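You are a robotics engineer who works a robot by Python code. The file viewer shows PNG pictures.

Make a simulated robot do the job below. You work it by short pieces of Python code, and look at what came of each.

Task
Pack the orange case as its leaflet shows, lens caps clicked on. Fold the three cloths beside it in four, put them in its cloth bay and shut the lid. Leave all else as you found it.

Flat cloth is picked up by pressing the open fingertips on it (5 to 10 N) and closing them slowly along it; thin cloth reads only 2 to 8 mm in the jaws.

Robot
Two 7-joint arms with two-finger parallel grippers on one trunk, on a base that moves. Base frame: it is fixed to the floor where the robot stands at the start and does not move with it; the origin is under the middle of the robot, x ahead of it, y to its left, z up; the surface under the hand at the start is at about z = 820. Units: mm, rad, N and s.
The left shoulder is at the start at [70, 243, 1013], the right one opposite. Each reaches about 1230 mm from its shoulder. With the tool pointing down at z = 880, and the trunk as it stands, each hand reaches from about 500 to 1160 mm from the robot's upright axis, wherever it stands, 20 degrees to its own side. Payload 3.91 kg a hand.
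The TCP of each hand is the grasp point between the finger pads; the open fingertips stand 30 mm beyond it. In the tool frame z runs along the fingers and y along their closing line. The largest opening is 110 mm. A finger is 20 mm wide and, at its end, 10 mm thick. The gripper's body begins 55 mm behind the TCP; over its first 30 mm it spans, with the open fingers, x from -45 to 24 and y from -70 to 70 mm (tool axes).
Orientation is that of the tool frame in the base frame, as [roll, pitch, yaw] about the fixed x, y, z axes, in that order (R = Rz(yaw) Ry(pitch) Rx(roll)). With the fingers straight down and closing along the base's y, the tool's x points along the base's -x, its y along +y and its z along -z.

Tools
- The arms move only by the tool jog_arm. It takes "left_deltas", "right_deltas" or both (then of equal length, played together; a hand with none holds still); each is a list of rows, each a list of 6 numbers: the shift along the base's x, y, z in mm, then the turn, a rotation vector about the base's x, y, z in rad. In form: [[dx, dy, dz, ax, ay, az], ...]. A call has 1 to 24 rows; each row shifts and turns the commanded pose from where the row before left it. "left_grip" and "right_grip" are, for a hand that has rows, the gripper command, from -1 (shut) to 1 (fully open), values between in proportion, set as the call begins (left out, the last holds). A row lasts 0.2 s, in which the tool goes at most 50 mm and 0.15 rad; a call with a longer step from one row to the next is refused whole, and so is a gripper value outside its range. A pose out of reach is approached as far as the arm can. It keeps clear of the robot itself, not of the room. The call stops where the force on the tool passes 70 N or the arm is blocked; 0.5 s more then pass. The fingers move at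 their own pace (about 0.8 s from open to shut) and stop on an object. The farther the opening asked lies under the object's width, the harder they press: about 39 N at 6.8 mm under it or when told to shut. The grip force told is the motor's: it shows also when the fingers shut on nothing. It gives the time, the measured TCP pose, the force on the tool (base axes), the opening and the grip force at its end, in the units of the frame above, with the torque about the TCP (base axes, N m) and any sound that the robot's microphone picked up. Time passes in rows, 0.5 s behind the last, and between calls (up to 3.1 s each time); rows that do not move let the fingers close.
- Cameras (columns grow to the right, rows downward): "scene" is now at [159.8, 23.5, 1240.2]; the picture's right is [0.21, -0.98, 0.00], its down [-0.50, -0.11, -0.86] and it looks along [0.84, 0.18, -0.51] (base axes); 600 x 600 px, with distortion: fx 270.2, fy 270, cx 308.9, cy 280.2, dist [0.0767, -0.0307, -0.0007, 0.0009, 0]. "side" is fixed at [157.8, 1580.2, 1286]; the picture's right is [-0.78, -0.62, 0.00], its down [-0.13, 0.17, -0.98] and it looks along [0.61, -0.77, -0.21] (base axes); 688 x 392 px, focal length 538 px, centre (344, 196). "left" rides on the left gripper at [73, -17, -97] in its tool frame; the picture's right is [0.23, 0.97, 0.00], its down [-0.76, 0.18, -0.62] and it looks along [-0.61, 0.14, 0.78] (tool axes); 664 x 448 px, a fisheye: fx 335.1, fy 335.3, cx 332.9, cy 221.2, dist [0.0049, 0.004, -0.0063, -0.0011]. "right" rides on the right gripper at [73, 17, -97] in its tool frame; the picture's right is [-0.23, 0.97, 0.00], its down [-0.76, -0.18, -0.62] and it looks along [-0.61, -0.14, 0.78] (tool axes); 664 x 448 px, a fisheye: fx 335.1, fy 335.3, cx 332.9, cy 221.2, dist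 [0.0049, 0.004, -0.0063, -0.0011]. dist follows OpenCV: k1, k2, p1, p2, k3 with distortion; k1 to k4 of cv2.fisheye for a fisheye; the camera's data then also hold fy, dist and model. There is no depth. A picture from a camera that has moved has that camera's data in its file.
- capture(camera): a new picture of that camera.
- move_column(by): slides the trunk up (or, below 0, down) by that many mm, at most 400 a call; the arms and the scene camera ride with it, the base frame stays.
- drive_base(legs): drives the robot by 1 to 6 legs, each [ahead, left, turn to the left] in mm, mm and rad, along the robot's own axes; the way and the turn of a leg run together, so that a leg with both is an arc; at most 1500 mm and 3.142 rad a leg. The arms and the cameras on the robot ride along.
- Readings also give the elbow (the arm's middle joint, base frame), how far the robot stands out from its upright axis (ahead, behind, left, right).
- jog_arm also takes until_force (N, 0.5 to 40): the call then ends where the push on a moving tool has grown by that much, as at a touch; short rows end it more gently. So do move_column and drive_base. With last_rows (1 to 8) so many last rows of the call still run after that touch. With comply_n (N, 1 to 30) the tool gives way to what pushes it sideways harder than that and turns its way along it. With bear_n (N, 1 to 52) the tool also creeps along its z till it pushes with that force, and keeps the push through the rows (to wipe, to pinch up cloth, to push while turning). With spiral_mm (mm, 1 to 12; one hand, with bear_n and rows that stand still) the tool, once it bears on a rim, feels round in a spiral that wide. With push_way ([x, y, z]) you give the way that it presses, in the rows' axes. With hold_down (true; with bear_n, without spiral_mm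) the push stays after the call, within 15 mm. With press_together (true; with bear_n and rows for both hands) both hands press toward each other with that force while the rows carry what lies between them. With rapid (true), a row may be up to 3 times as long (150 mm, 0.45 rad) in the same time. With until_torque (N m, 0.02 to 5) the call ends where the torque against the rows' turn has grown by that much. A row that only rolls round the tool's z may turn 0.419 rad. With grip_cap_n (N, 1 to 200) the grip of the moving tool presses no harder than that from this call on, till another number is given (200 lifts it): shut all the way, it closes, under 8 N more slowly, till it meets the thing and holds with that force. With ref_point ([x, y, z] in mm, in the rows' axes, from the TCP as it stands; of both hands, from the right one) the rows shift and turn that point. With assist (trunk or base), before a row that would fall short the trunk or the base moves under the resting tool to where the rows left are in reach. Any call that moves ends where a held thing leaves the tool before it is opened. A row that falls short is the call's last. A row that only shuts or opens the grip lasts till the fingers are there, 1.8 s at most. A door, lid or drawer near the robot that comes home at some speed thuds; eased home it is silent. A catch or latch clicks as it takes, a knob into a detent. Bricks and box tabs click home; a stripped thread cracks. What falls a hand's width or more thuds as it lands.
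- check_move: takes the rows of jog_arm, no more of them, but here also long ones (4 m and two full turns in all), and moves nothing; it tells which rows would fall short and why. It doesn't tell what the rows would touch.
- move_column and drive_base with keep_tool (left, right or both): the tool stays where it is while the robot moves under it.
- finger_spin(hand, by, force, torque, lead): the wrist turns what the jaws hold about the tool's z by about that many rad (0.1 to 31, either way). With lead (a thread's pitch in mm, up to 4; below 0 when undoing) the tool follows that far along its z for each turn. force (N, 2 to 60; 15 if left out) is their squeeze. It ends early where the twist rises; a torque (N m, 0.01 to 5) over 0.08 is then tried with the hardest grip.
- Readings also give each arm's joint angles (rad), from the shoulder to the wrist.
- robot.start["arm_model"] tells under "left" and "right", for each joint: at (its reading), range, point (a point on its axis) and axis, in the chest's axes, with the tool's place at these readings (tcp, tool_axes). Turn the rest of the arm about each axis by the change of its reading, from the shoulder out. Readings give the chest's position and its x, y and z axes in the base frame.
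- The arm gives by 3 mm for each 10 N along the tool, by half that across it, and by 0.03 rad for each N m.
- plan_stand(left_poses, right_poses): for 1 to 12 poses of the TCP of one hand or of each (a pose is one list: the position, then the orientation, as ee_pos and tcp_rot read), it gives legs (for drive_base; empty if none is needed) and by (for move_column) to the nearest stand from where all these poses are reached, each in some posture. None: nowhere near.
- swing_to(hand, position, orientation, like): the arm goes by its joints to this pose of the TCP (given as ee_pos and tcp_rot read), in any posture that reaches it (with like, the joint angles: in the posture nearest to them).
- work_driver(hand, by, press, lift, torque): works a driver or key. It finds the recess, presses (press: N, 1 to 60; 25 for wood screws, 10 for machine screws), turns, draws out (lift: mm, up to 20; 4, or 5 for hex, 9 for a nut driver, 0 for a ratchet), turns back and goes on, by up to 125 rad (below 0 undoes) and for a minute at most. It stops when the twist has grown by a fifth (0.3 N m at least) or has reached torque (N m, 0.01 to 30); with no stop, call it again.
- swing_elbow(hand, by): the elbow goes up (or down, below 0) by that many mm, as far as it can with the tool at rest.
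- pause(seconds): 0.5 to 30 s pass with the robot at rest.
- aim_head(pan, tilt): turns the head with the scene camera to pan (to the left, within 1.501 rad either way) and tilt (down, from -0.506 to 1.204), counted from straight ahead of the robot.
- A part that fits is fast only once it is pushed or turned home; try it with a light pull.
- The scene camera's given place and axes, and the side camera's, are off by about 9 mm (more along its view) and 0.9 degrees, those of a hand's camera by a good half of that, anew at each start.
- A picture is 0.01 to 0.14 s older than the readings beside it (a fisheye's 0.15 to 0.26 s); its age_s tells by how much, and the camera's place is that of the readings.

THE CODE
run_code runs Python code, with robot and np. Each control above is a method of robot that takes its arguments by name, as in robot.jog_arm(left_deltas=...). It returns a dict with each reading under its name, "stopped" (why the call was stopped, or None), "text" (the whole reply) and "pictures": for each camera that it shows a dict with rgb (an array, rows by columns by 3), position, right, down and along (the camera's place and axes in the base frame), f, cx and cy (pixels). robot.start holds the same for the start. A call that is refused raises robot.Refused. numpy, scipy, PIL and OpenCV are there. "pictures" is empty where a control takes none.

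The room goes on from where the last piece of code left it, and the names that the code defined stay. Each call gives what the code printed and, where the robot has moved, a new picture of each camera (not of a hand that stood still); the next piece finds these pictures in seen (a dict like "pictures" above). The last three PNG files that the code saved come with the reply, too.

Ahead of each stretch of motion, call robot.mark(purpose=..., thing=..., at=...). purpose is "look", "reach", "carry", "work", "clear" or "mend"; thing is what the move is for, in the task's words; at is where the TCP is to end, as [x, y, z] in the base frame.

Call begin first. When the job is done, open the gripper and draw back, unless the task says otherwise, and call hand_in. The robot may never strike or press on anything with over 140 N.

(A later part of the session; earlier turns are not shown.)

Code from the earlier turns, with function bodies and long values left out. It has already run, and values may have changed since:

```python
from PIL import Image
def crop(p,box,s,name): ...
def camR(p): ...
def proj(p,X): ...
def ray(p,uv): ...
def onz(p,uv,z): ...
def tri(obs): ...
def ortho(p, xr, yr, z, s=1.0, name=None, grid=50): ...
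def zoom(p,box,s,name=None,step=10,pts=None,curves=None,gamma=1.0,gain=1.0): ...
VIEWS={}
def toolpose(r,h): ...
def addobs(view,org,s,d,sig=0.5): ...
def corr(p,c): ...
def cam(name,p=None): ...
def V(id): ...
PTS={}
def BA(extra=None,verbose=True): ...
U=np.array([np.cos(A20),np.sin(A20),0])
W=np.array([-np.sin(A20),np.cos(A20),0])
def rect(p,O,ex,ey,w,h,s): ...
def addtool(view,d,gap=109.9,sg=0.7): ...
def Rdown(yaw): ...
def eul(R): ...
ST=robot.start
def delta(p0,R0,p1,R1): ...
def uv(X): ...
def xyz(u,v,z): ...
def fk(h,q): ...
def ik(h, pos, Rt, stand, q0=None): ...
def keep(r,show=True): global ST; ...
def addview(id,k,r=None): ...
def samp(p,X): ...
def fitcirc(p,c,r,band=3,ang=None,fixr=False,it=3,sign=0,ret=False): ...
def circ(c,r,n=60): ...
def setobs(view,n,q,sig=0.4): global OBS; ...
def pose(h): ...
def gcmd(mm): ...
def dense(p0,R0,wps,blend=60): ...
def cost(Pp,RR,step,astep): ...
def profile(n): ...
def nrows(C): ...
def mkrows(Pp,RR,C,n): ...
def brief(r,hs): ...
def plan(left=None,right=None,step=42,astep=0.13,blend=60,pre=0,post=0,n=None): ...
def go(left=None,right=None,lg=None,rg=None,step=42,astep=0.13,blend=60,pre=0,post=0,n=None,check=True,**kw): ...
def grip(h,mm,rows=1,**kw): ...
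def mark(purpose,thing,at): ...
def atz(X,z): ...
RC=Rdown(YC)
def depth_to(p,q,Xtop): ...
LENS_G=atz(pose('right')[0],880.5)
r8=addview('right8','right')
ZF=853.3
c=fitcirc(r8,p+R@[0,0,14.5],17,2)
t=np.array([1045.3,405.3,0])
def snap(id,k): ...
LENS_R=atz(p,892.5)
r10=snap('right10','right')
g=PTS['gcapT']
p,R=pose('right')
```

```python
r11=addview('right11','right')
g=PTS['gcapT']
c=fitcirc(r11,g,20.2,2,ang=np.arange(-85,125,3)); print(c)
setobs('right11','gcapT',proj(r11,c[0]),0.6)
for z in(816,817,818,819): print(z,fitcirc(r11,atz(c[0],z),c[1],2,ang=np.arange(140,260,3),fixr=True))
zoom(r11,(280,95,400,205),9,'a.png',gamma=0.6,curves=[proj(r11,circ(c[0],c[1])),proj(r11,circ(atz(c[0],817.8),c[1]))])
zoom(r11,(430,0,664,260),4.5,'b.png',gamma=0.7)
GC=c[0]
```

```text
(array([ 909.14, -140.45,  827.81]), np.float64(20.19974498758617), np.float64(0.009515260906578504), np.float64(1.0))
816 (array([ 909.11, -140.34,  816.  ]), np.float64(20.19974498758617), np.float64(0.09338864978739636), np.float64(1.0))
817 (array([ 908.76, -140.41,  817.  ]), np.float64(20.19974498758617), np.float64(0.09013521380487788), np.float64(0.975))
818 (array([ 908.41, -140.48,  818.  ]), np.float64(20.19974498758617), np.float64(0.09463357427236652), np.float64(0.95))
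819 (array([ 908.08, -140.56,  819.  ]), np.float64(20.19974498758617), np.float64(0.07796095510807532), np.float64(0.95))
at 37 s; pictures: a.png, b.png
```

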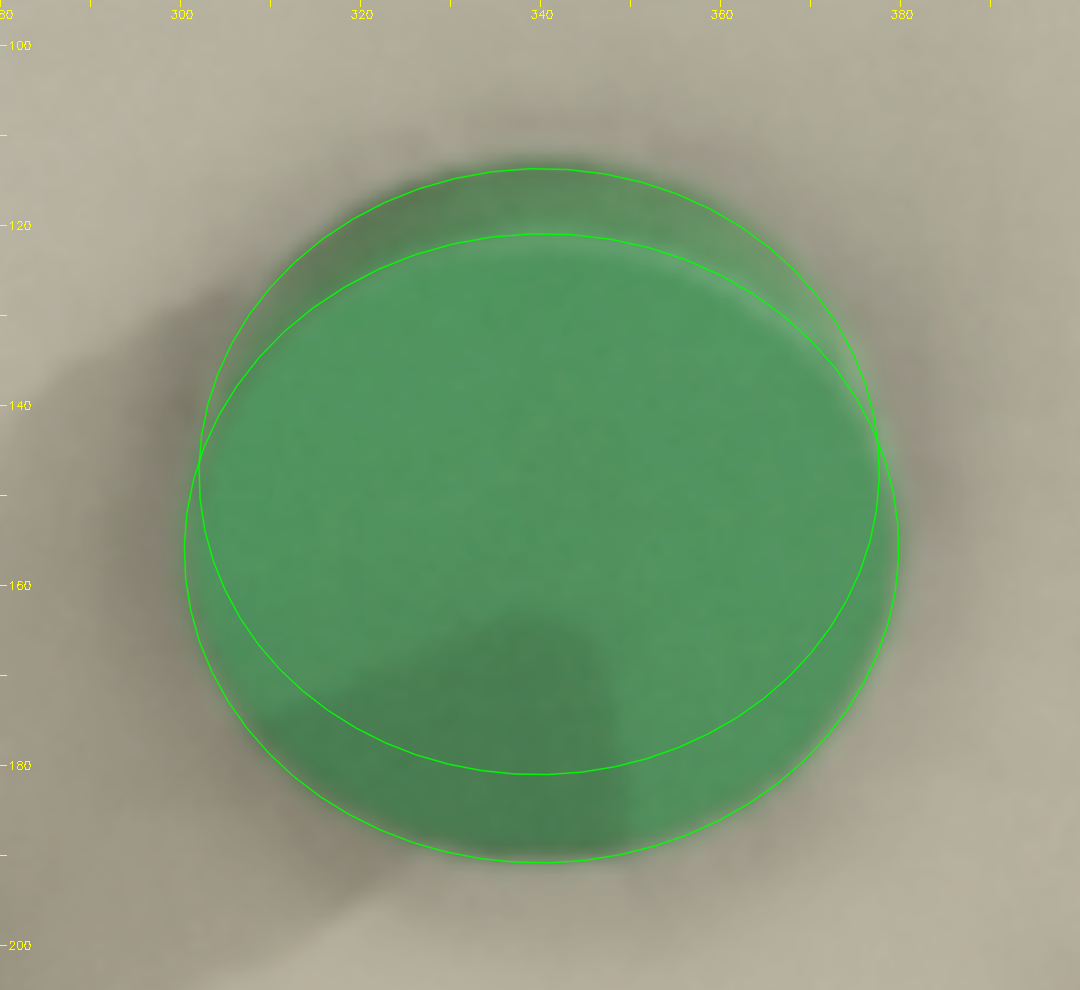

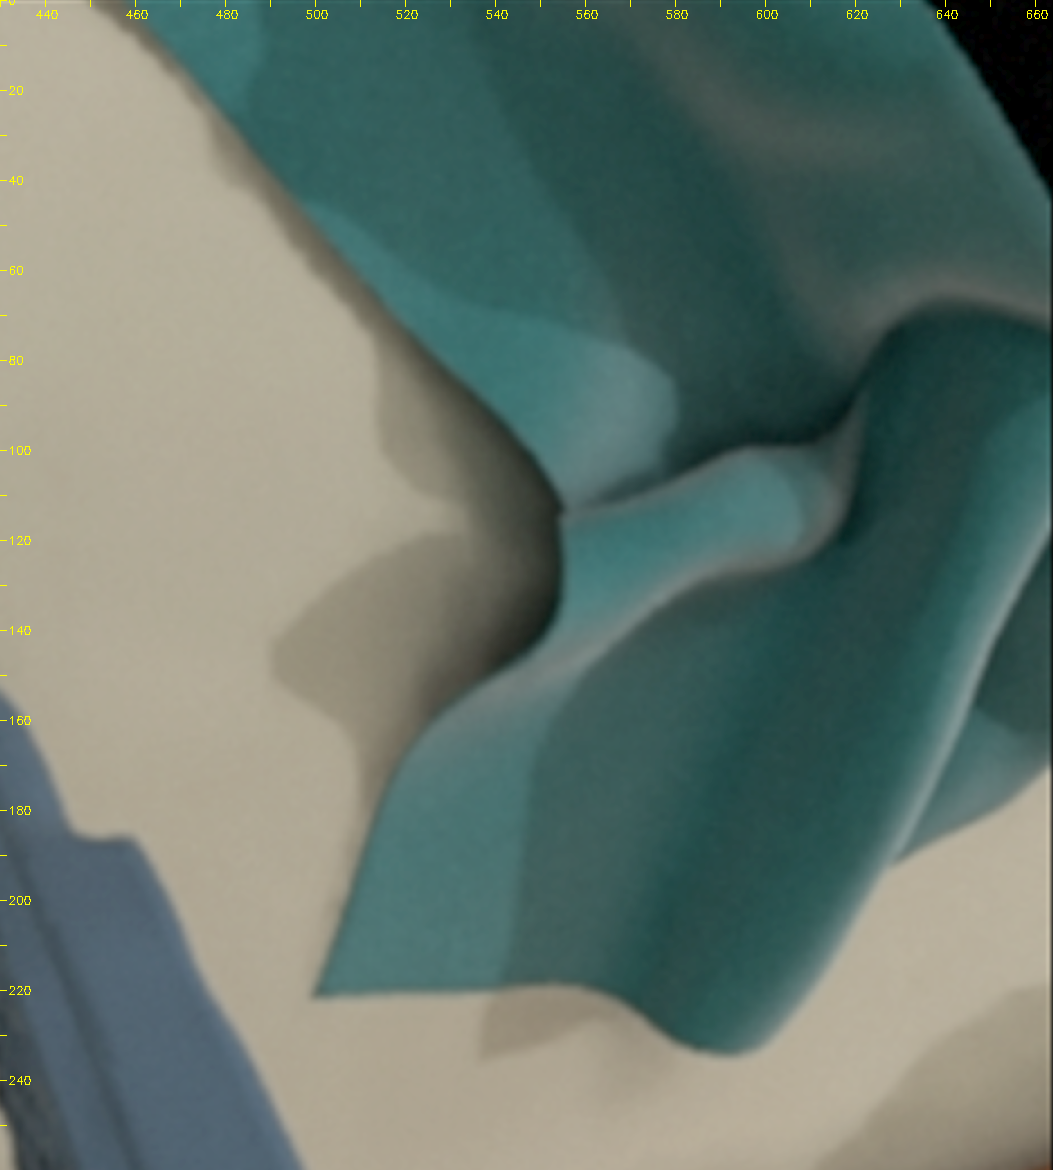

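```python
g=np.array([908.9,-140.45,0])
go(right=[(atz(g,850),RC)],step=15)
r=grip('right',0,grip_cap_n=40)
assert 38<r['right_finger_gap']<42
r12=snap('right12','right')
p,R=pose('right'); c=fitcirc(r12,atz(p,827.8),20,2,ang=np.arange(-30,75,3),fixr=True); print('cap in tool',R.T@(c[0]-p),c[1:])
c=fitcirc(r12,atz(p,817),20,2,ang=np.arange(145,260,3),fixr=True); print('cap rim in tool',R.T@(c[0]-p),c[1:])
LENS_G=np.array([1071.9,336.2,880.5])
mark('carry','green lens cap',atz(LENS_G,904))
go(right=[atz(p,950)+W*30,atz(LENS_G,950)-U*30-W*30,(atz(LENS_G,928),RC)])
```

```text
right uv [ 805.5 -442.8  850.2] xyz [ 908.4 -140.6  850.2] rot [ 0.09 -0.11 22.72] gap 61.9 gF 0.0 F [-1.8, -0.6, 2.5] T [-0.18, 0.09, -0.07] elbow [ 386. -728. 1039.] q [1.717, 1.267, -1.682, 1.955, -1.524, 1.573, -2.51]
t 38.2 stopped: None | ["right joints allow a turn about the tool's z of: [5.411, -0.349]"]
right uv [ 806.  -442.4  850.5] xyz [ 908.7 -140.   850.5] rot [ 0.02 -0.17 22.72] gap 39.5 gF 39.2 F [0.5, -0.3, 1.4] T [-0.01, 0.04, 0.0] elbow [ 386. -728. 1039.] q [1.717, 1.267, -1.682, 1.955, -1.525, 1.573, -2.508]
t 39.1 stopped: None | ["right joints allow a turn about the tool's z of: [5.411, -0.349]"]
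cap in tool [-0.27 -0.31 22.7 ] (20, np.float64(0.09384827545982688), np.float64(1.0))
cap rim in tool [ 0.98 -0.03 33.5 ] (20, np.float64(0.08701614291688209), np.float64(0.9230769230769231))
right uv [1122.5  -51.5  926.5] xyz [1072.4  335.5  926.5] rot [-0.09  0.11 22.72] gap 39.5 gF 39.0 F [0.0, -0.1, -0.1] T [0.0, 0.02, 0.01] elbow [ 713. -355. 1092.] q [1.726, 0.314, -1.637, 1.038, -1.44, 1.623, -2.47]
t 43.4 stopped: None | ["right joints allow a turn about the tool's z of: [5.585, -0.524]"]
at 43 s; pictures: scene, right, side
```

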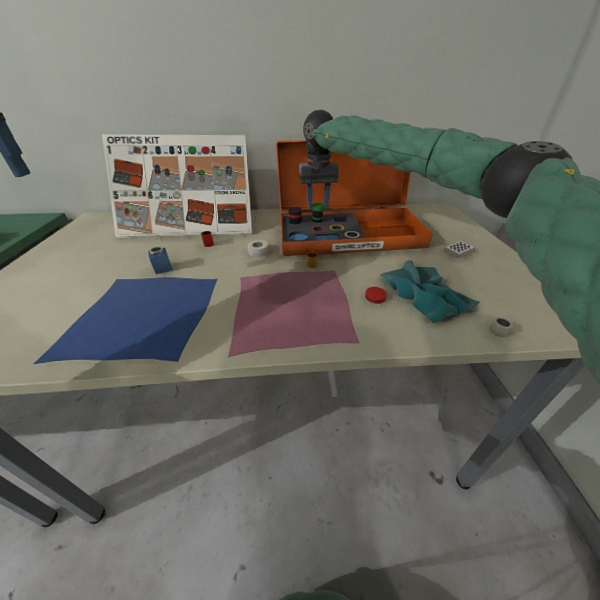

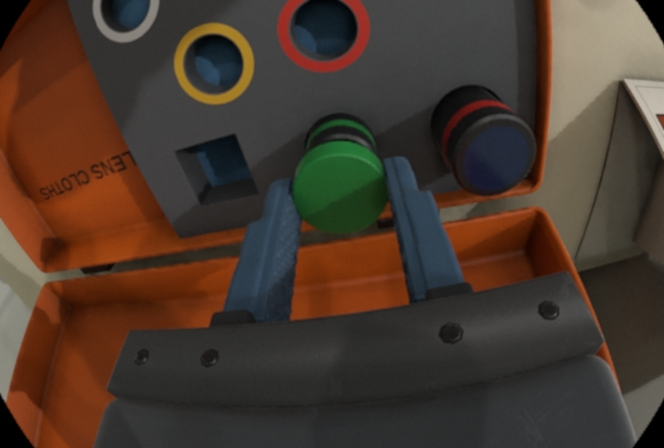

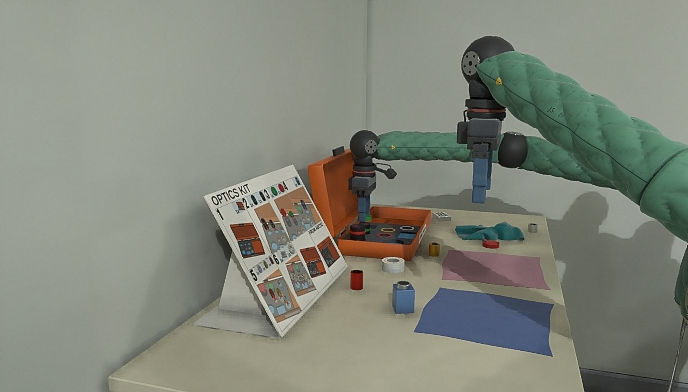

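```python
r13=addview('right13','right'); r10=V('right10'); r4=V('right4')
a=np.arange(150,255,3)
# band geometry from the picture with the lens in the jaws
p4,R4=VIEWS['right4'][2]; top4=p4+R4@[-0.25,-0.25,18.1]
for dz in np.arange(12,26,1.0):
    c=fitcirc(r4,top4-[0,0,dz],17.6,1.2,ang=a,fixr=True,it=1); print(dz,(c[0]-top4).round(2),round(c[3],2))
print('red',fitcirc(r13,LENS_R,17.1,2),'\n   was',fitcirc(r10,LENS_R,17.1,2))
for n in('hY',): print(n,fitcirc(r13,atz(PTS[n],ZF),22,2),fitcirc(r10,atz(PTS[n],ZF),22,2))
p,R=pose('right')
c=fitcirc(r13,p+R@[0,0,22.7],20,2,ang=np.arange(-30,75,3),fixr=True); print('cap top in tool',R.T@(c[0]-p),c[1:])
c=fitcirc(r13,p+R@[0.9,0,33.5],20,1.5,ang=a,fixr=True); print('cap rim in tool',R.T@(c[0]-p),c[1:])
zoom(r13,(275,100,405,245),8,'a.png',gamma=0.6)
zoom(V('right12'),(275,100,405,245),8,'b.png',gamma=0.6)
```

```text
12.0 [ -0.47  -0.02 -12.  ] 1.0
13.0 [  0.01   0.06 -13.  ] 1.0
14.0 [  0.5    0.15 -14.  ] 1.0
15.0 [  0.98   0.25 -15.  ] 0.97
16.0 [  1.32   0.34 -16.  ] 0.29
17.0 [  8.6   -5.44 -17.  ] 0.06
18.0 [ -5.67   1.8  -18.  ] 0.14
19.0 [ -0.89  -0.07 -19.  ] 0.91
20.0 [ -0.44  -0.05 -20.  ] 1.0
21.0 [  0.02   0.02 -21.  ] 1.0
22.0 [  0.48   0.09 -22.  ] 1.0
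23.0 [  0.94   0.17 -23.  ] 1.0
24.0 [  1.17   0.24 -24.  ] 0.4
25.0 [  1.43   0.31 -25.  ] 0.14
red (array([1045.93,  404.17,  892.5 ]), np.float64(17.14359987472353), np.float64(0.10398166363521888), np.float64(1.0)) 
   was (array([1045.45,  404.15,  892.5 ]), np.float64(17.15867451372217), np.float64(0.1050543850130552), np.float64(1.0))
hY (array([1035.96,  262.75,  853.3 ]), np.float64(22.129782014229306), np.float64(0.0033113935478539247), np.float64(1.0)) (array([1035.43,  262.79,  853.3 ]), np.float64(22.265995693109755), np.float64(0.004745776643737543), np.float64(1.0))
cap top in tool [-0.51 -0.39 22.7 ] (20, np.float64(0.11432767021903345), np.float64(1.0))
cap rim in tool [ 0.9  -0.33 33.5 ] (20, np.float64(0.09849586154605561), np.float64(0.9428571428571428))
at 43 s; pictures: a.png, b.png
```

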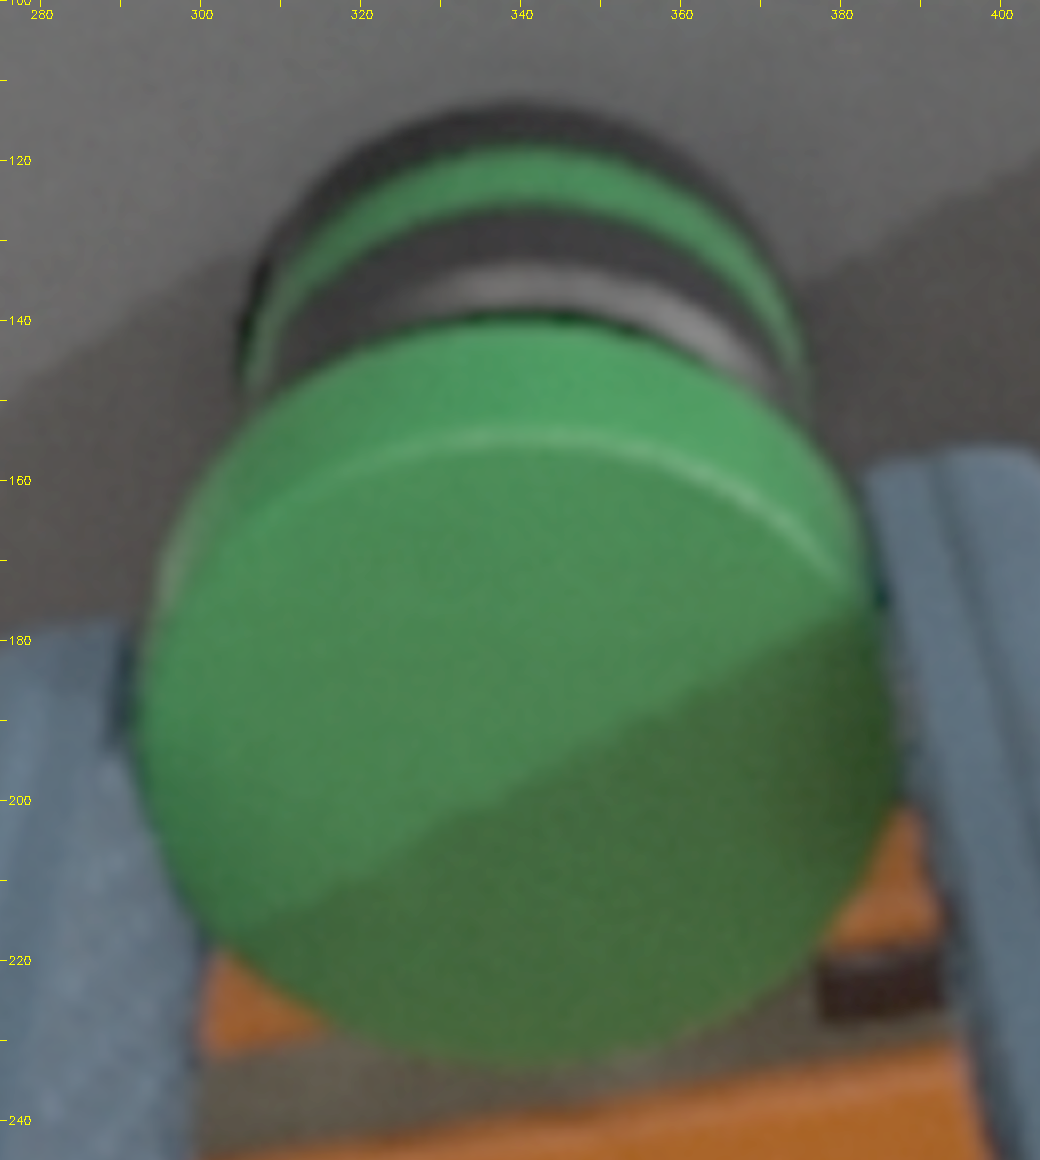

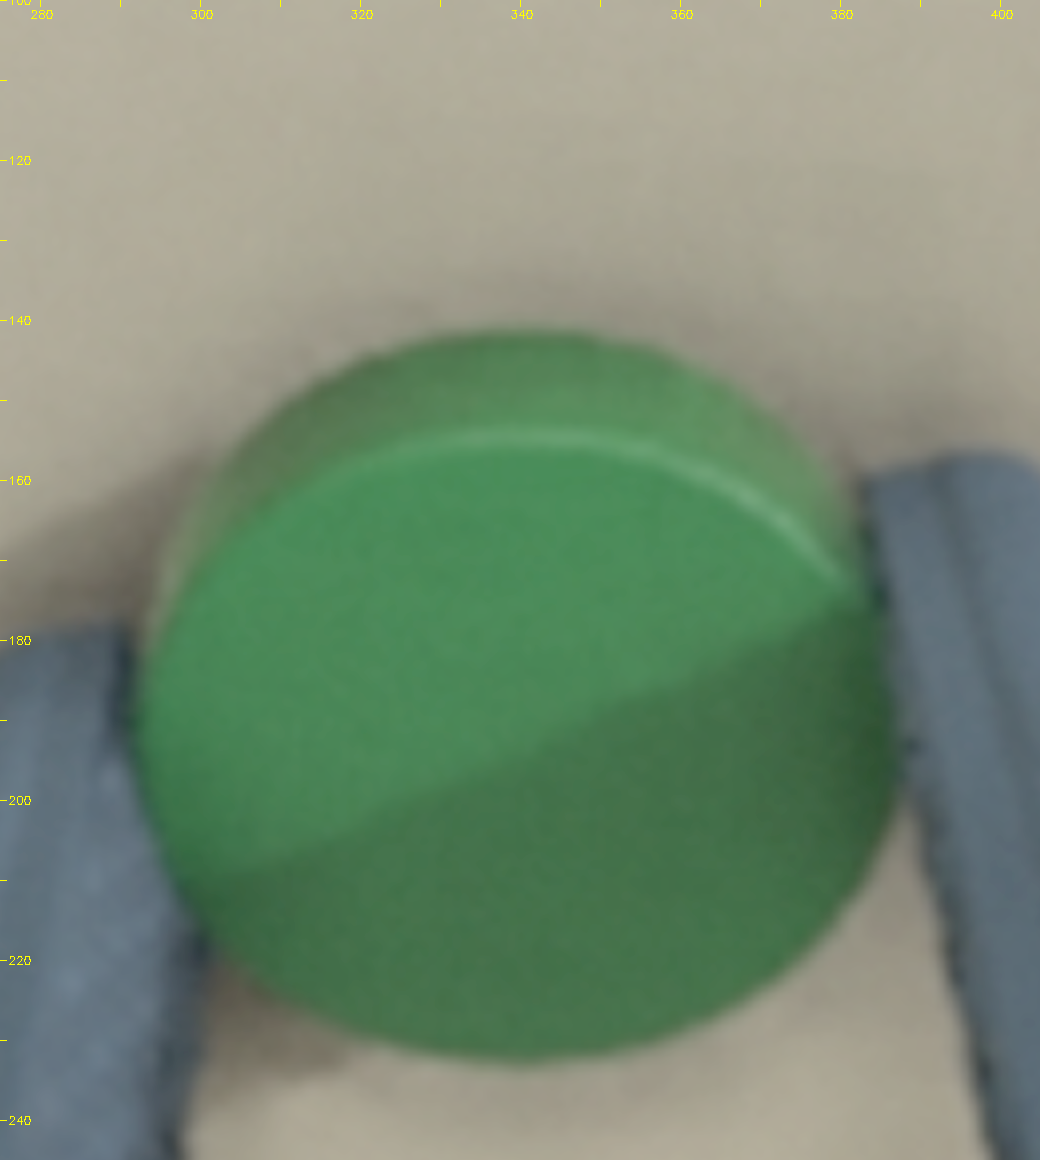

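```python
cs=[fitcirc(r13,LENS_G-[0,0,dz],17.6,1.5,ang=a,fixr=True)[0] for dz in(13,21)]; print(cs)
Lc=(np.mean(cs,0)+np.array([1072.7,335.65,0]))/2; print(Lc)
t=Lc-RC@np.array([0.7,-0.3,0]); print(t)
assert np.linalg.norm((t-pose('right')[0])[:2])<2.5
mark('work','green lens cap',atz(t,904))
go(right=[(atz(t,919),RC),atz(t,893)],step=3,blend=2,until_force=25)
```

```text
[array([1072.46,  335.85,  867.5 ]), array([1072.32,  335.78,  859.5 ])]
[1072.55  335.73  431.75]
[1073.08  336.28  431.75]
right uv [1124.   -50.8  905.6] xyz [1073.6  336.7  905.6] rot [-0.02  0.   22.72] gap 39.5 gF 38.9 F [0.6, 1.0, 1.5] T [-0.02, -0.02, -0.01] elbow [ 714. -356. 1081.] q [1.705, 0.314, -1.639, 1.04, -1.452, 1.602, -2.468]
t 46.9 stopped: stopped in row 13 (right hand): the force on the tool changed by as much as was asked; the commanded pose now lies on the row's line, as far along as the tool got | ["right joints allow a turn about the tool's z of: [5.585, -0.524]", 'heard: snap', "stopped in row 13 (right hand): the force on the tool changed by as much as was asked; the commanded pose now lies on the row's line, as far along as the tool got"]
at 47 s; pictures: scene, right, side
```

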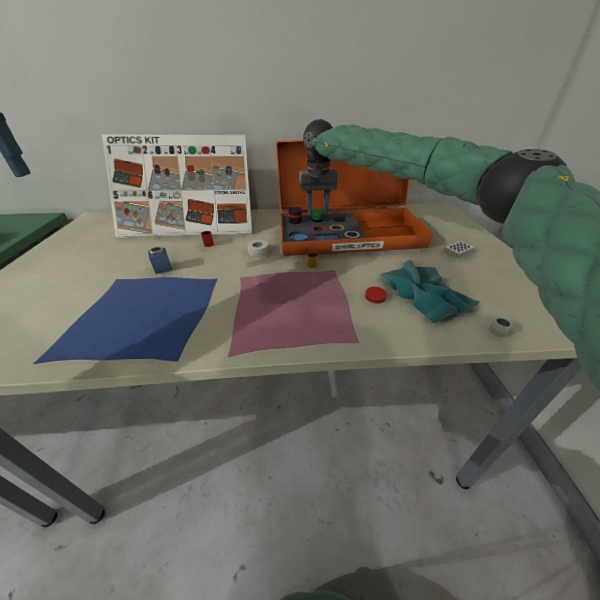

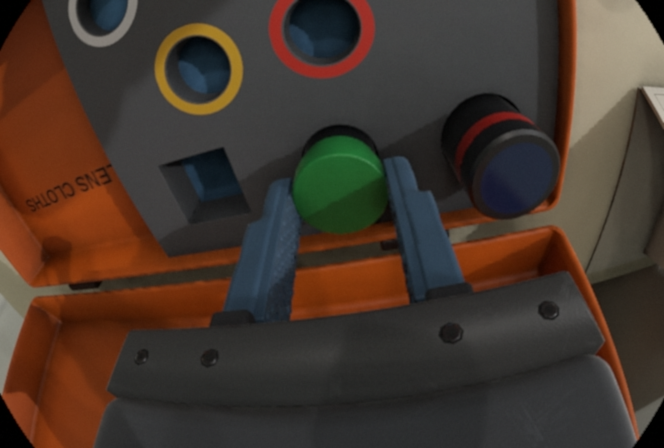

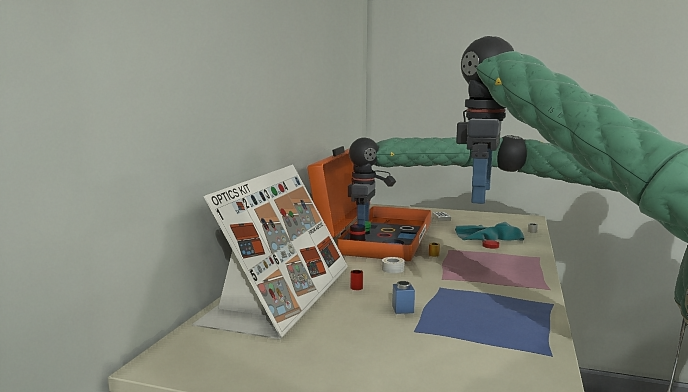

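```python
r14=addview('right14','right')
r=keep(robot.jog_arm(right_deltas=[[0,0,2.5,0,0,0]]*2+[[0]*6]*2),False); brief(r,['right'])
r15=snap('right15','right')
Image.fromarray(np.hstack([zoom(q,(285,110,395,240),6,gamma=0.5) for q in(r14,r15)])).save('a.png')
```

```text
right uv [1122.8  -51.   909.3] xyz [1072.5  336.1  909.3] rot [-0.09  0.11 22.72] gap 39.5 gF 39.1 F [0.0, 0.4, -1.5] T [-0.04, 0.0, -0.01] elbow [ 714. -357. 1083.] q [1.709, 0.316, -1.639, 1.045, -1.45, 1.607, -2.466]
t 47.7 stopped: None | ["right joints allow a turn about the tool's z of: [5.585, -0.524]"]
at 48 s; pictures: scene, right, side, a.png
```

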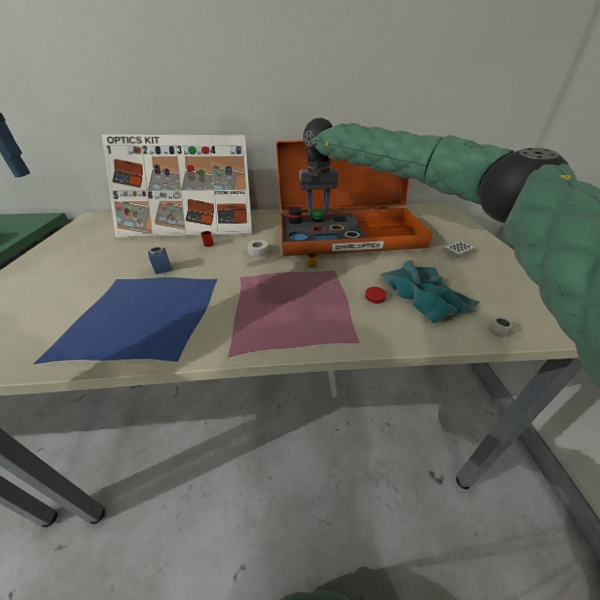

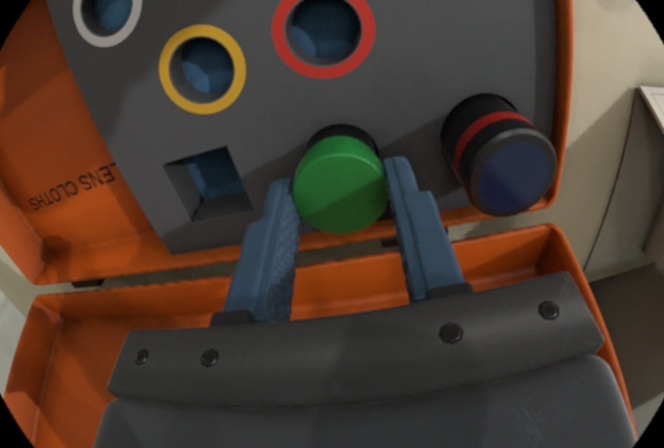

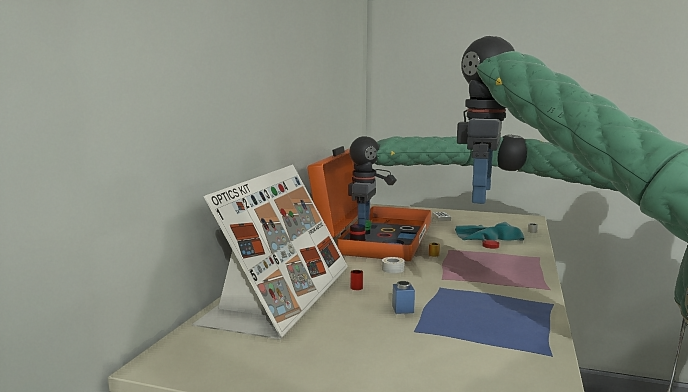

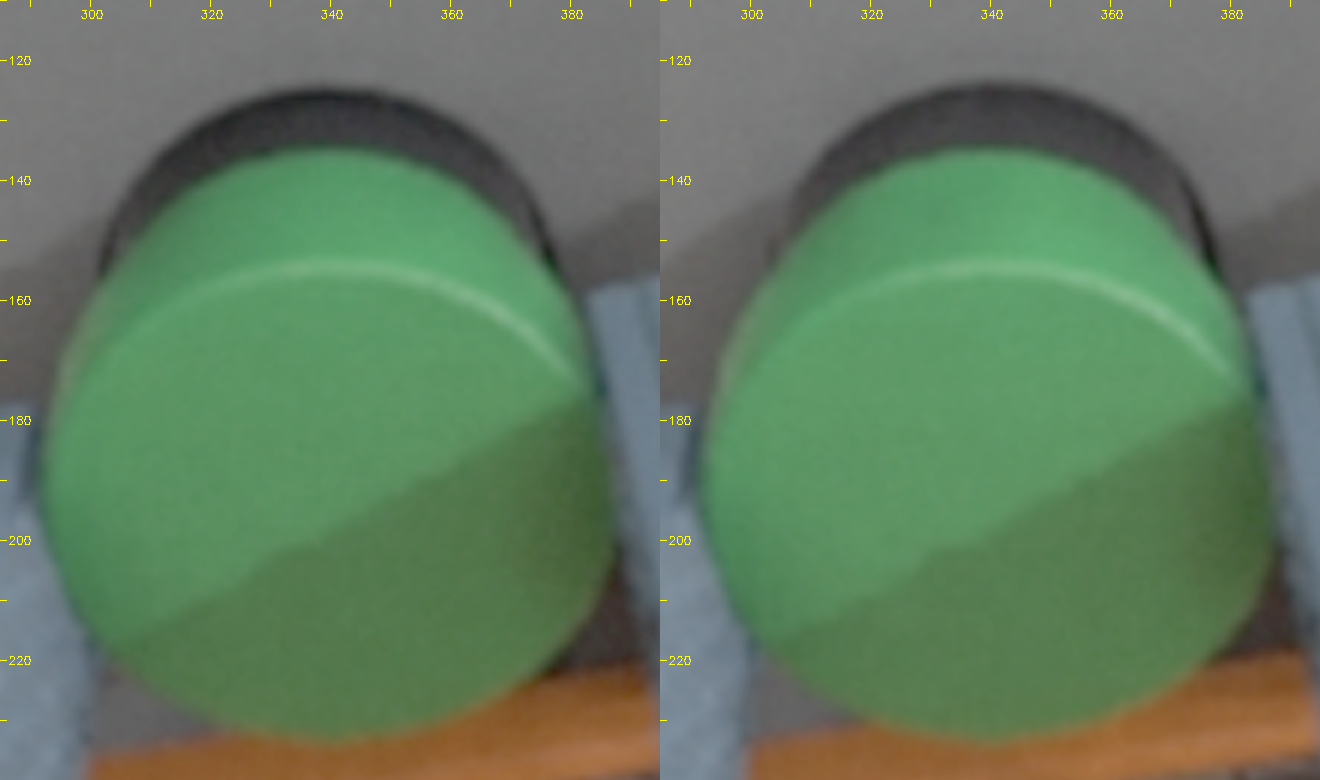

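```python
r=keep(robot.jog_arm(right_deltas=[[0,0,-2.3,0,0,0]]*2),False); brief(r,['right'])
p,R=pose('right')
mark('clear','green lens cap',atz(p,945))
go(right=[atz(p,945)],rg=61,pre=2,step=30)
r16=snap('right16','right')
g=PTS['rcapT']
mark('reach','red lens cap',atz(g,851))
p,R=pose('right')
go(right=[atz(p,955)-U*60,atz(g,950)+U*40,(atz(g,885),RC)])
```

```text
right uv [1123.3  -51.2  905.6] xyz [1073.1  336.1  905.6] rot [-0.02  0.11 22.72] gap 39.5 gF 39.0 F [0.2, 0.4, -0.8] T [-0.03, 0.01, -0.01] elbow [ 714. -357. 1081.] q [1.705, 0.316, -1.639, 1.044, -1.452, 1.604, -2.466]
t 48.4 stopped: None | ["right joints allow a turn about the tool's z of: [5.585, -0.524]"]
right uv [1122.7  -51.   945.2] xyz [1072.4  336.1  945.2] rot [-0.09  0.11 22.72] gap 61.6 gF 0.0 F [-0.2, -0.1, -0.2] T [0.01, -0.03, -0.01] elbow [ 713. -352. 1099.] q [1.738, 0.307, -1.623, 1.025, -1.436, 1.646, -2.475]
t 50.0 stopped: None | ["right joints allow a turn about the tool's z of: [5.585, -0.524]"]
right uv [ 762.5 -157.8  884.4] xyz [770.5 112.5 884.4] rot [ 0.09 -0.29 22.61] gap 61.6 gF 0.1 F [0.0, 0.2, -0.1] T [-0.02, 0.0, 0.0] elbow [ 557. -620. 1076.] q [1.747, 0.888, -1.639, 2.136, -1.45, 1.562, -1.948]
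t 52.8 stopped: None | ["right joints allow a turn about the tool's z of: [4.887, -1.047]"]
at 53 s; pictures: scene, right, side
```

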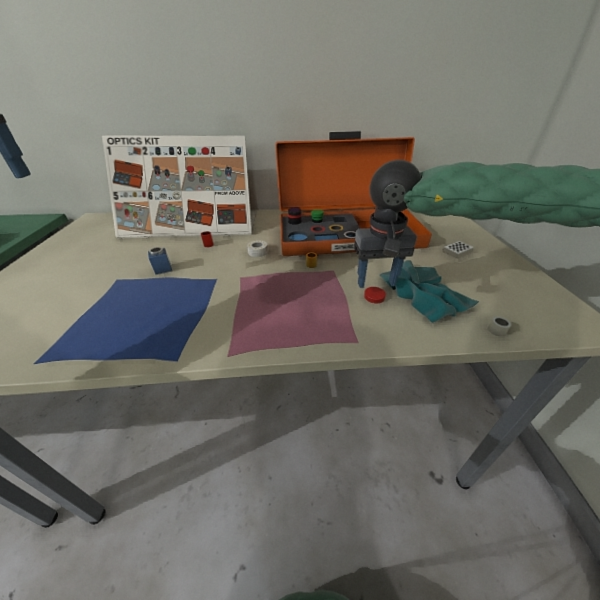

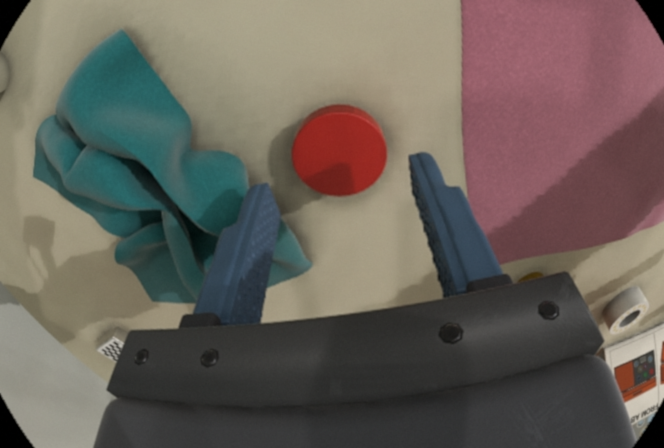

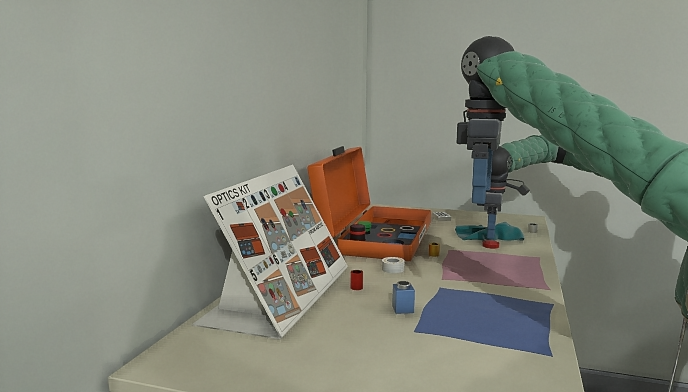

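```python
r17=addview('right17','right')
c=fitcirc(r17,PTS['rcapT'],24.2,2,ang=np.arange(-85,125,3)); print(c)
print(fitcirc(r17,atz(c[0],817.5),c[1],2,ang=np.arange(140,260,3),fixr=True))
assert np.linalg.norm(c[0]-PTS['rcapT'])<3
g=c[0]
go(right=[(atz(g,851.3),RC)],step=13)
r=grip('right',0)
assert 46<r['right_finger_gap']<50
r18=snap('right18','right')
p,R=pose('right'); ZRC=p[2]
LENS_R=np.array([1045.8,404.2,892.5])
mark('carry','red lens cap',atz(LENS_R,917))
go(right=[atz(p,960),atz(LENS_R,960)-U*40-W*10,(atz(LENS_R,940),RC)])
```

```text
(array([769.14, 112.11, 828.38]), np.float64(23.937472417117792), np.float64(0.09481055768128854), np.float64(1.0))
(array([768.82, 112.08, 817.5 ]), np.float64(23.937472417117792), np.float64(0.08591532593541373), np.float64(0.925))
right uv [ 760.5 -158.1  851.5] xyz [768.7 111.5 851.5] rot [ 0.09 -0.17 22.72] gap 61.6 gF 0.0 F [0.0, 0.1, -0.2] T [-0.01, -0.01, 0.0] elbow [ 557. -621. 1059.] q [1.705, 0.892, -1.658, 2.147, -1.501, 1.534, -1.941]
t 53.8 stopped: None | ["right joints allow a turn about the tool's z of: [4.887, -1.047]"]
right uv [ 760.9 -158.1  851.5] xyz [769.1 111.7 851.5] rot [ 0.03  0.29 22.61] gap 47.2 gF 38.4 F [0.2, 0.3, 0.2] T [0.0, 0.03, -0.01] elbow [ 558. -620. 1059.] q [1.703, 0.89, -1.656, 2.143, -1.494, 1.539, -1.943]
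t 55.0 stopped: None | ["right joints allow a turn about the tool's z of: [4.887, -1.047]"]
right uv [1120.3   22.2  939.8] xyz [1045.2  404.   939.8] rot [-0.21 -0.17 22.72] gap 47.2 gF 38.6 F [0.1, 0.2, -0.3] T [-0.03, 0.0, -0.01] elbow [ 724. -298. 1097.] q [1.73, 0.206, -1.616, 0.972, -1.443, 1.637, -2.426]
t 58.3 stopped: None | ["right joints allow a turn about the tool's z of: [5.411, -0.524]"]
at 58 s; pictures: scene, right, side
```

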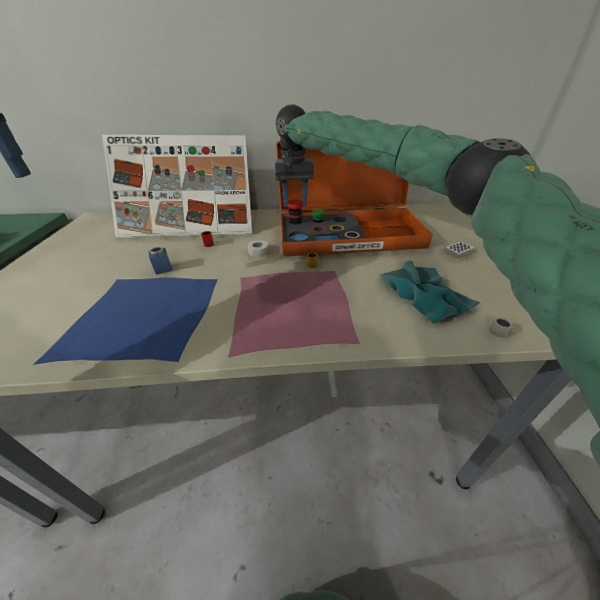

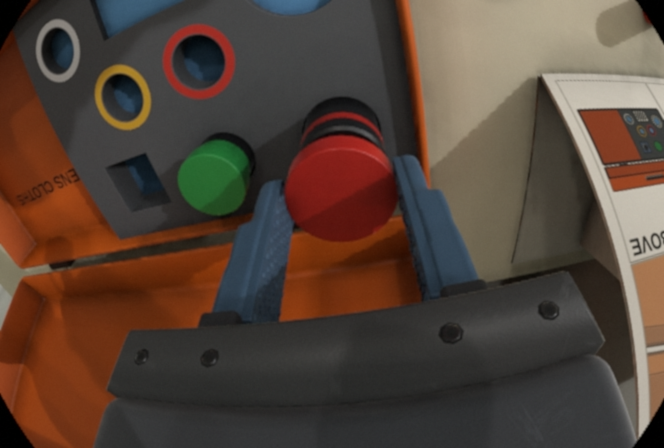

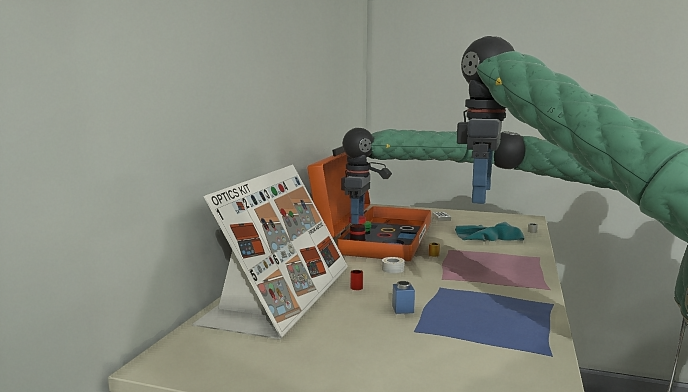

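```python
r19=addview('right19','right'); r8=V('right8')
p8,R8=VIEWS['right8'][2]; top8=p8+R8@[0.4,-0.2,14.5]
for dz in (12,13,14,20,21,22):
    c=fitcirc(r8,top8-[0,0,dz],21.6,1.5,ang=a,fixr=True,it=1); print(dz,(c[0]-top8).round(2),round(c[3],2))
cs=[fitcirc(r19,LENS_R-[0,0,dz],21.6,1.5,ang=a,fixr=True)[0] for dz in(13,21)]; print(cs)
p,R=pose('right')
c=fitcirc(r19,p+R@[0,0,23.2],23.85,2,ang=np.arange(-30,75,3),fixr=True); print('cap top in tool',R.T@(c[0]-p),c[1:])
c=fitcirc(r19,p+R@[0.5,0,34.3],23.85,1.5,ang=a,fixr=True); print('cap rim in tool',R.T@(c[0]-p),c[1:])
p18,R18=VIEWS['right18'][2]
c=fitcirc(V('right18'),p18+R18@[0.5,0,34.3],23.85,1.5,ang=a,fixr=True); print('cap rim in tool',R18.T@(c[0]-p18),c[1:])
for n in('hY','hR'): print(n,fitcirc(r19,atz(PTS[n],ZF),22,2)[0],fitcirc(r10,atz(PTS[n],ZF),22,2)[0])
```

```text
12 [ -0.51  -0.03 -12.  ] 1.0
13 [ -0.08   0.05 -13.  ] 1.0
14 [  0.4    0.09 -14.  ] 1.0
20 [ -0.51  -0.19 -20.  ] 0.94
21 [ -0.08  -0.21 -21.  ] 0.97
22 [  0.37  -0.18 -22.  ] 0.97
[array([1045.87,  405.02,  879.5 ]), array([1045.65,  404.84,  871.5 ])]
cap top in tool [-2.32 -0.5  23.21] (23.85, np.float64(0.09341867577298046), np.float64(1.0))
cap rim in tool [-0.64 -0.15 34.3 ] (23.85, np.float64(0.08411845293726472), np.float64(1.0))
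cap rim in tool [-0.88 -0.23 34.29] (23.85, np.float64(0.07890560551975057), np.float64(0.9428571428571428))
hY [1035.95  264.33  853.3 ] [1035.43  262.79  853.3 ]
hR [1011.7   317.83  853.3 ] [1011.05  316.56  853.3 ]
at 58 s; pictures: none, as the robot has not moved
```

```python
Lc=np.array([1045.8,404.85,0]); t=Lc-RC@np.array([-1.0,-0.3,0]); print(t)
mark('work','red lens cap',atz(t,918))
r=go(right=[(atz(t,932),RC),atz(t,906)],step=3,blend=2,until_force=25)
r20=snap('right20','right')
if 'snap' in r['text']:
    r=keep(robot.jog_arm(right_deltas=[[0,0,2.5,0,0,0]]*2+[[0]*6]*2),False); brief(r,['right'])
    r21=snap('right21','right')
    Image.fromarray(np.hstack([zoom(q,(275,90,405,250),5,gamma=0.5) for q in(r20,r21)])).save('a.png')
```

```text
[1044.76  404.74    0.  ]
right uv [1120.4   23.4  918.8] xyz [1044.8  405.2  918.8] rot [ 0.32 -0.11 22.72] gap 47.2 gF 39.4 F [-0.8, -0.5, 2.9] T [0.06, -0.05, -0.01] elbow [ 725. -300. 1085.] q [1.707, 0.209, -1.618, 0.981, -1.452, 1.614, -2.421]
t 61.8 stopped: stopped in row 14 (right hand): the force on the tool changed by as much as was asked; the commanded pose now lies on the row's line, as far along as the tool got | ["right joints allow a turn about the tool's z of: [5.411, -0.524]", 'heard: snap', "stopped in row 14 (right hand): the force on the tool changed by as much as was asked; the commanded pose now lies on the row's line, as far along as the tool got"]
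right uv [1120.7   23.3  922.1] xyz [1045.1  405.2  922.1] rot [ 0.32 -0.11 22.72] gap 47.2 gF 38.9 F [-1.2, -0.1, -1.7] T [-0.04, 0.05, 0.0] elbow [ 725. -300. 1087.] q [1.71, 0.209, -1.616, 0.979, -1.45, 1.62, -2.423]
t 62.6 stopped: None | ["right joints allow a turn about the tool's z of: [5.411, -0.524]"]
at 63 s; pictures: scene, right, side, a.png
```

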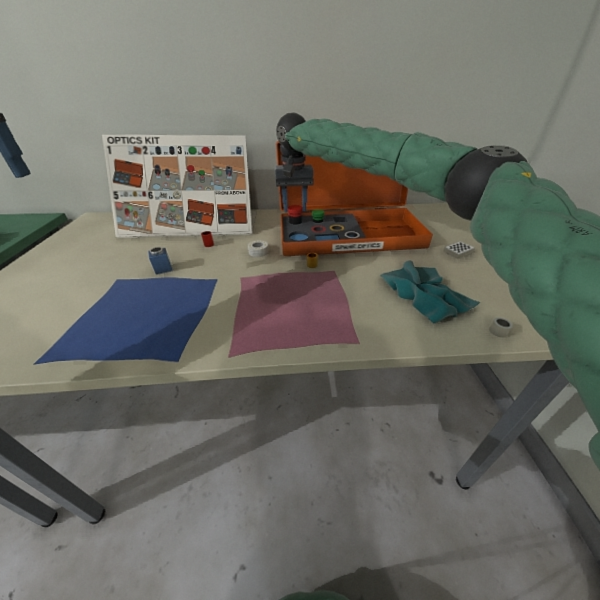

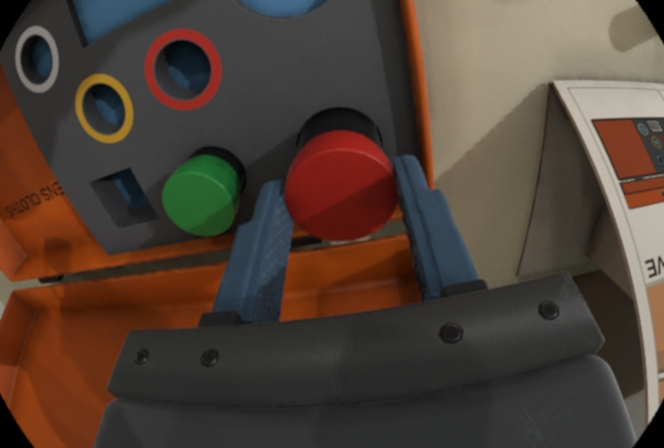

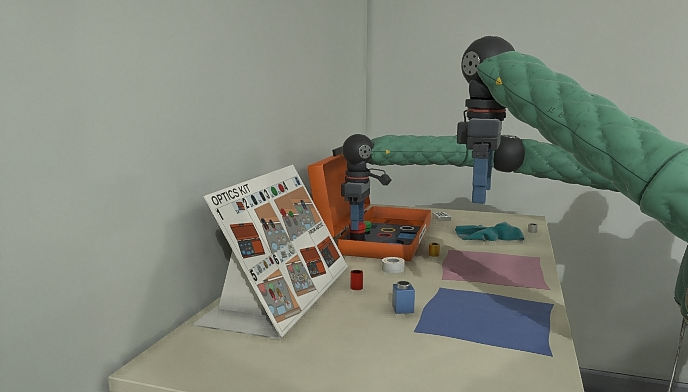

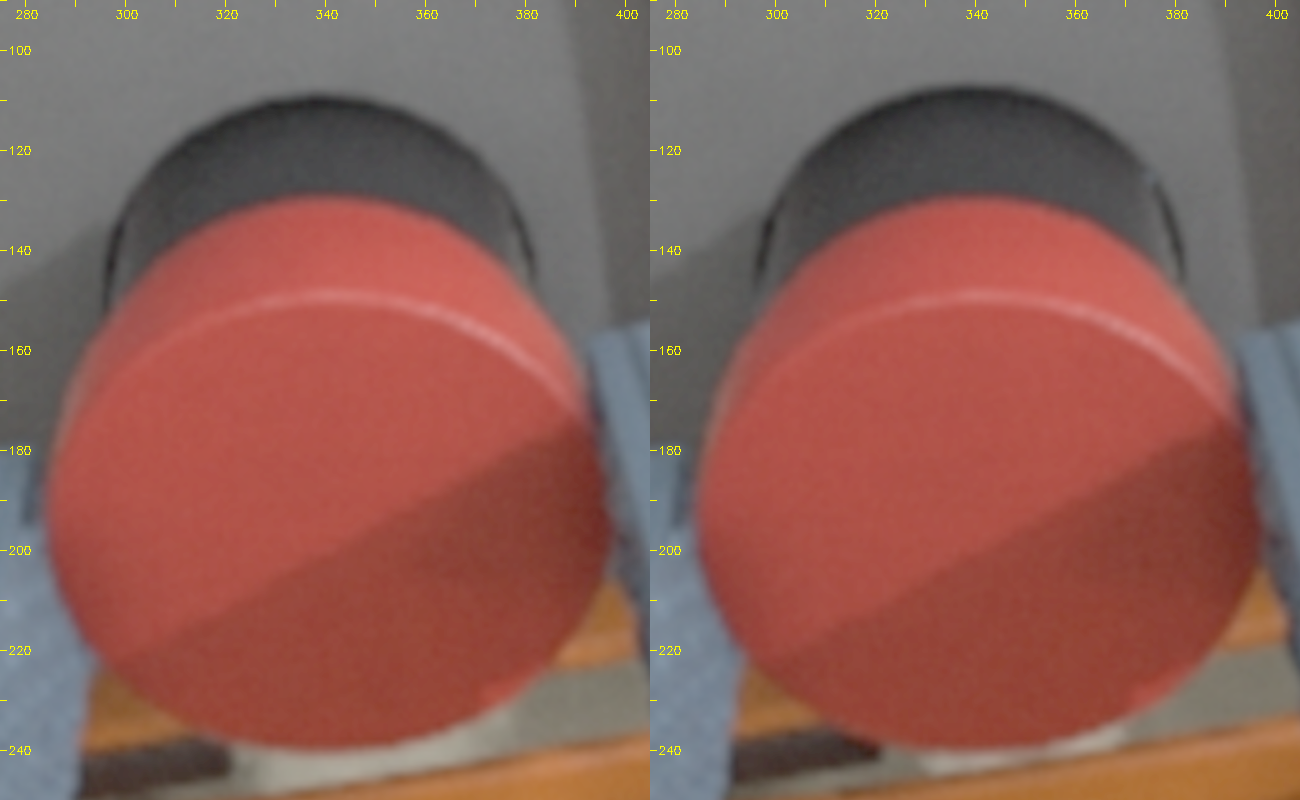

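```python
r=keep(robot.jog_arm(right_deltas=[[0,0,-2.0,0,0,0]]*2),False); brief(r,['right'])
p,R=pose('right')
mark('clear','red lens cap',atz(p,958))
go(right=[atz(p,958)],rg=62,pre=2,step=30)
B=onz(V('left0'),np.array([(477,581),(571,538)])/4+[300,0],818); B1=onz(V('left1'),np.array([(988,306),(1028,408)])/4.4+[0,60],818)
y1=np.degrees(np.arctan2(*(B[1]-B[0])[1::-1]))-90; y2=np.degrees(np.arctan2(*(B1[1]-B1[0])[1::-1])); print(B,B1,y1,y2)
YB=np.radians((y1+y2)/2); assert 30<np.degrees(YB)<60
b=PTS['blockT']; g=PTS['greyT']; print(b,g)
p,R=pose('right')
mark('reach','blue camera (left hand) and silver tube (right hand)',atz(b,884))
go(left=[atz(b,1020)-U*25+W*20,(atz(b,940),Rdown(YB))],right=[atz(p,965)-U*80-W*30,atz(g,960)+U*50+W*40,(atz(g,900),RC)],lg=62,rg=50)
```

```text
right uv [1120.7   23.3  918.9] xyz [1045.1  405.2  918.9] rot [ 0.32  0.   22.72] gap 47.2 gF 39.1 F [-1.0, -0.3, -0.7] T [0.01, 0.03, 0.0] elbow [ 725. -301. 1086.] q [1.707, 0.209, -1.618, 0.979, -1.452, 1.616, -2.423]
t 63.3 stopped: None | ["right joints allow a turn about the tool's z of: [5.411, -0.524]"]
right uv [1120.8   23.8  957.8] xyz [1045.1  405.7  957.8] rot [ 0.21  0.   22.72] gap 62.3 gF 0.0 F [-0.1, -0.3, 0.1] T [0.04, -0.03, 0.0] elbow [ 723. -295. 1104.] q [1.742, 0.199, -1.602, 0.955, -1.436, 1.656, -2.433]
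t 64.8 stopped: None | ["right joints allow a turn about the tool's z of: [5.411, -0.524]"]
[[724.78 641.62 818.  ]
 [699.6  668.67 818.  ]] [[699.23 669.88 818.  ]
 [725.88 696.25 818.  ]] 42.95901183140205 44.68365703677058
[725.73 668.7  876.99] [ 731.44 -128.52  841.97]
left uv [909.1 379.1 941.9] xyz [724.6 667.2 941.9] rot [ 0.09  0.   43.98] gap 61.9 gF 0.2 F [0.6, 0.5, -1.5] T [-0.07, 0.09, 0.01] elbow [ 517.  695. 1078.] q [1.772, 0.995, -1.606, 1.747, 1.696, -1.679, 1.182]
right uv [ 642.9 -371.   899.9] xyz [ 731.  -128.7  899.9] rot [ 0.21  0.11 22.72] gap 50.4 gF 0.1 F [-0.1, 0.1, 0.3] T [-0.02, -0.02, 0.0] elbow [ 313. -750. 1036.] q [1.742, 1.408, -1.562, 2.346, -1.429, 1.67, -2.248]
t 69.4 stopped: None | ["left joints allow a turn about the tool's z of: [4.189, -1.745]", "right joints allow a turn about the tool's z of: [5.236, -0.698]"]
at 69 s; pictures: scene, right, left, side
```

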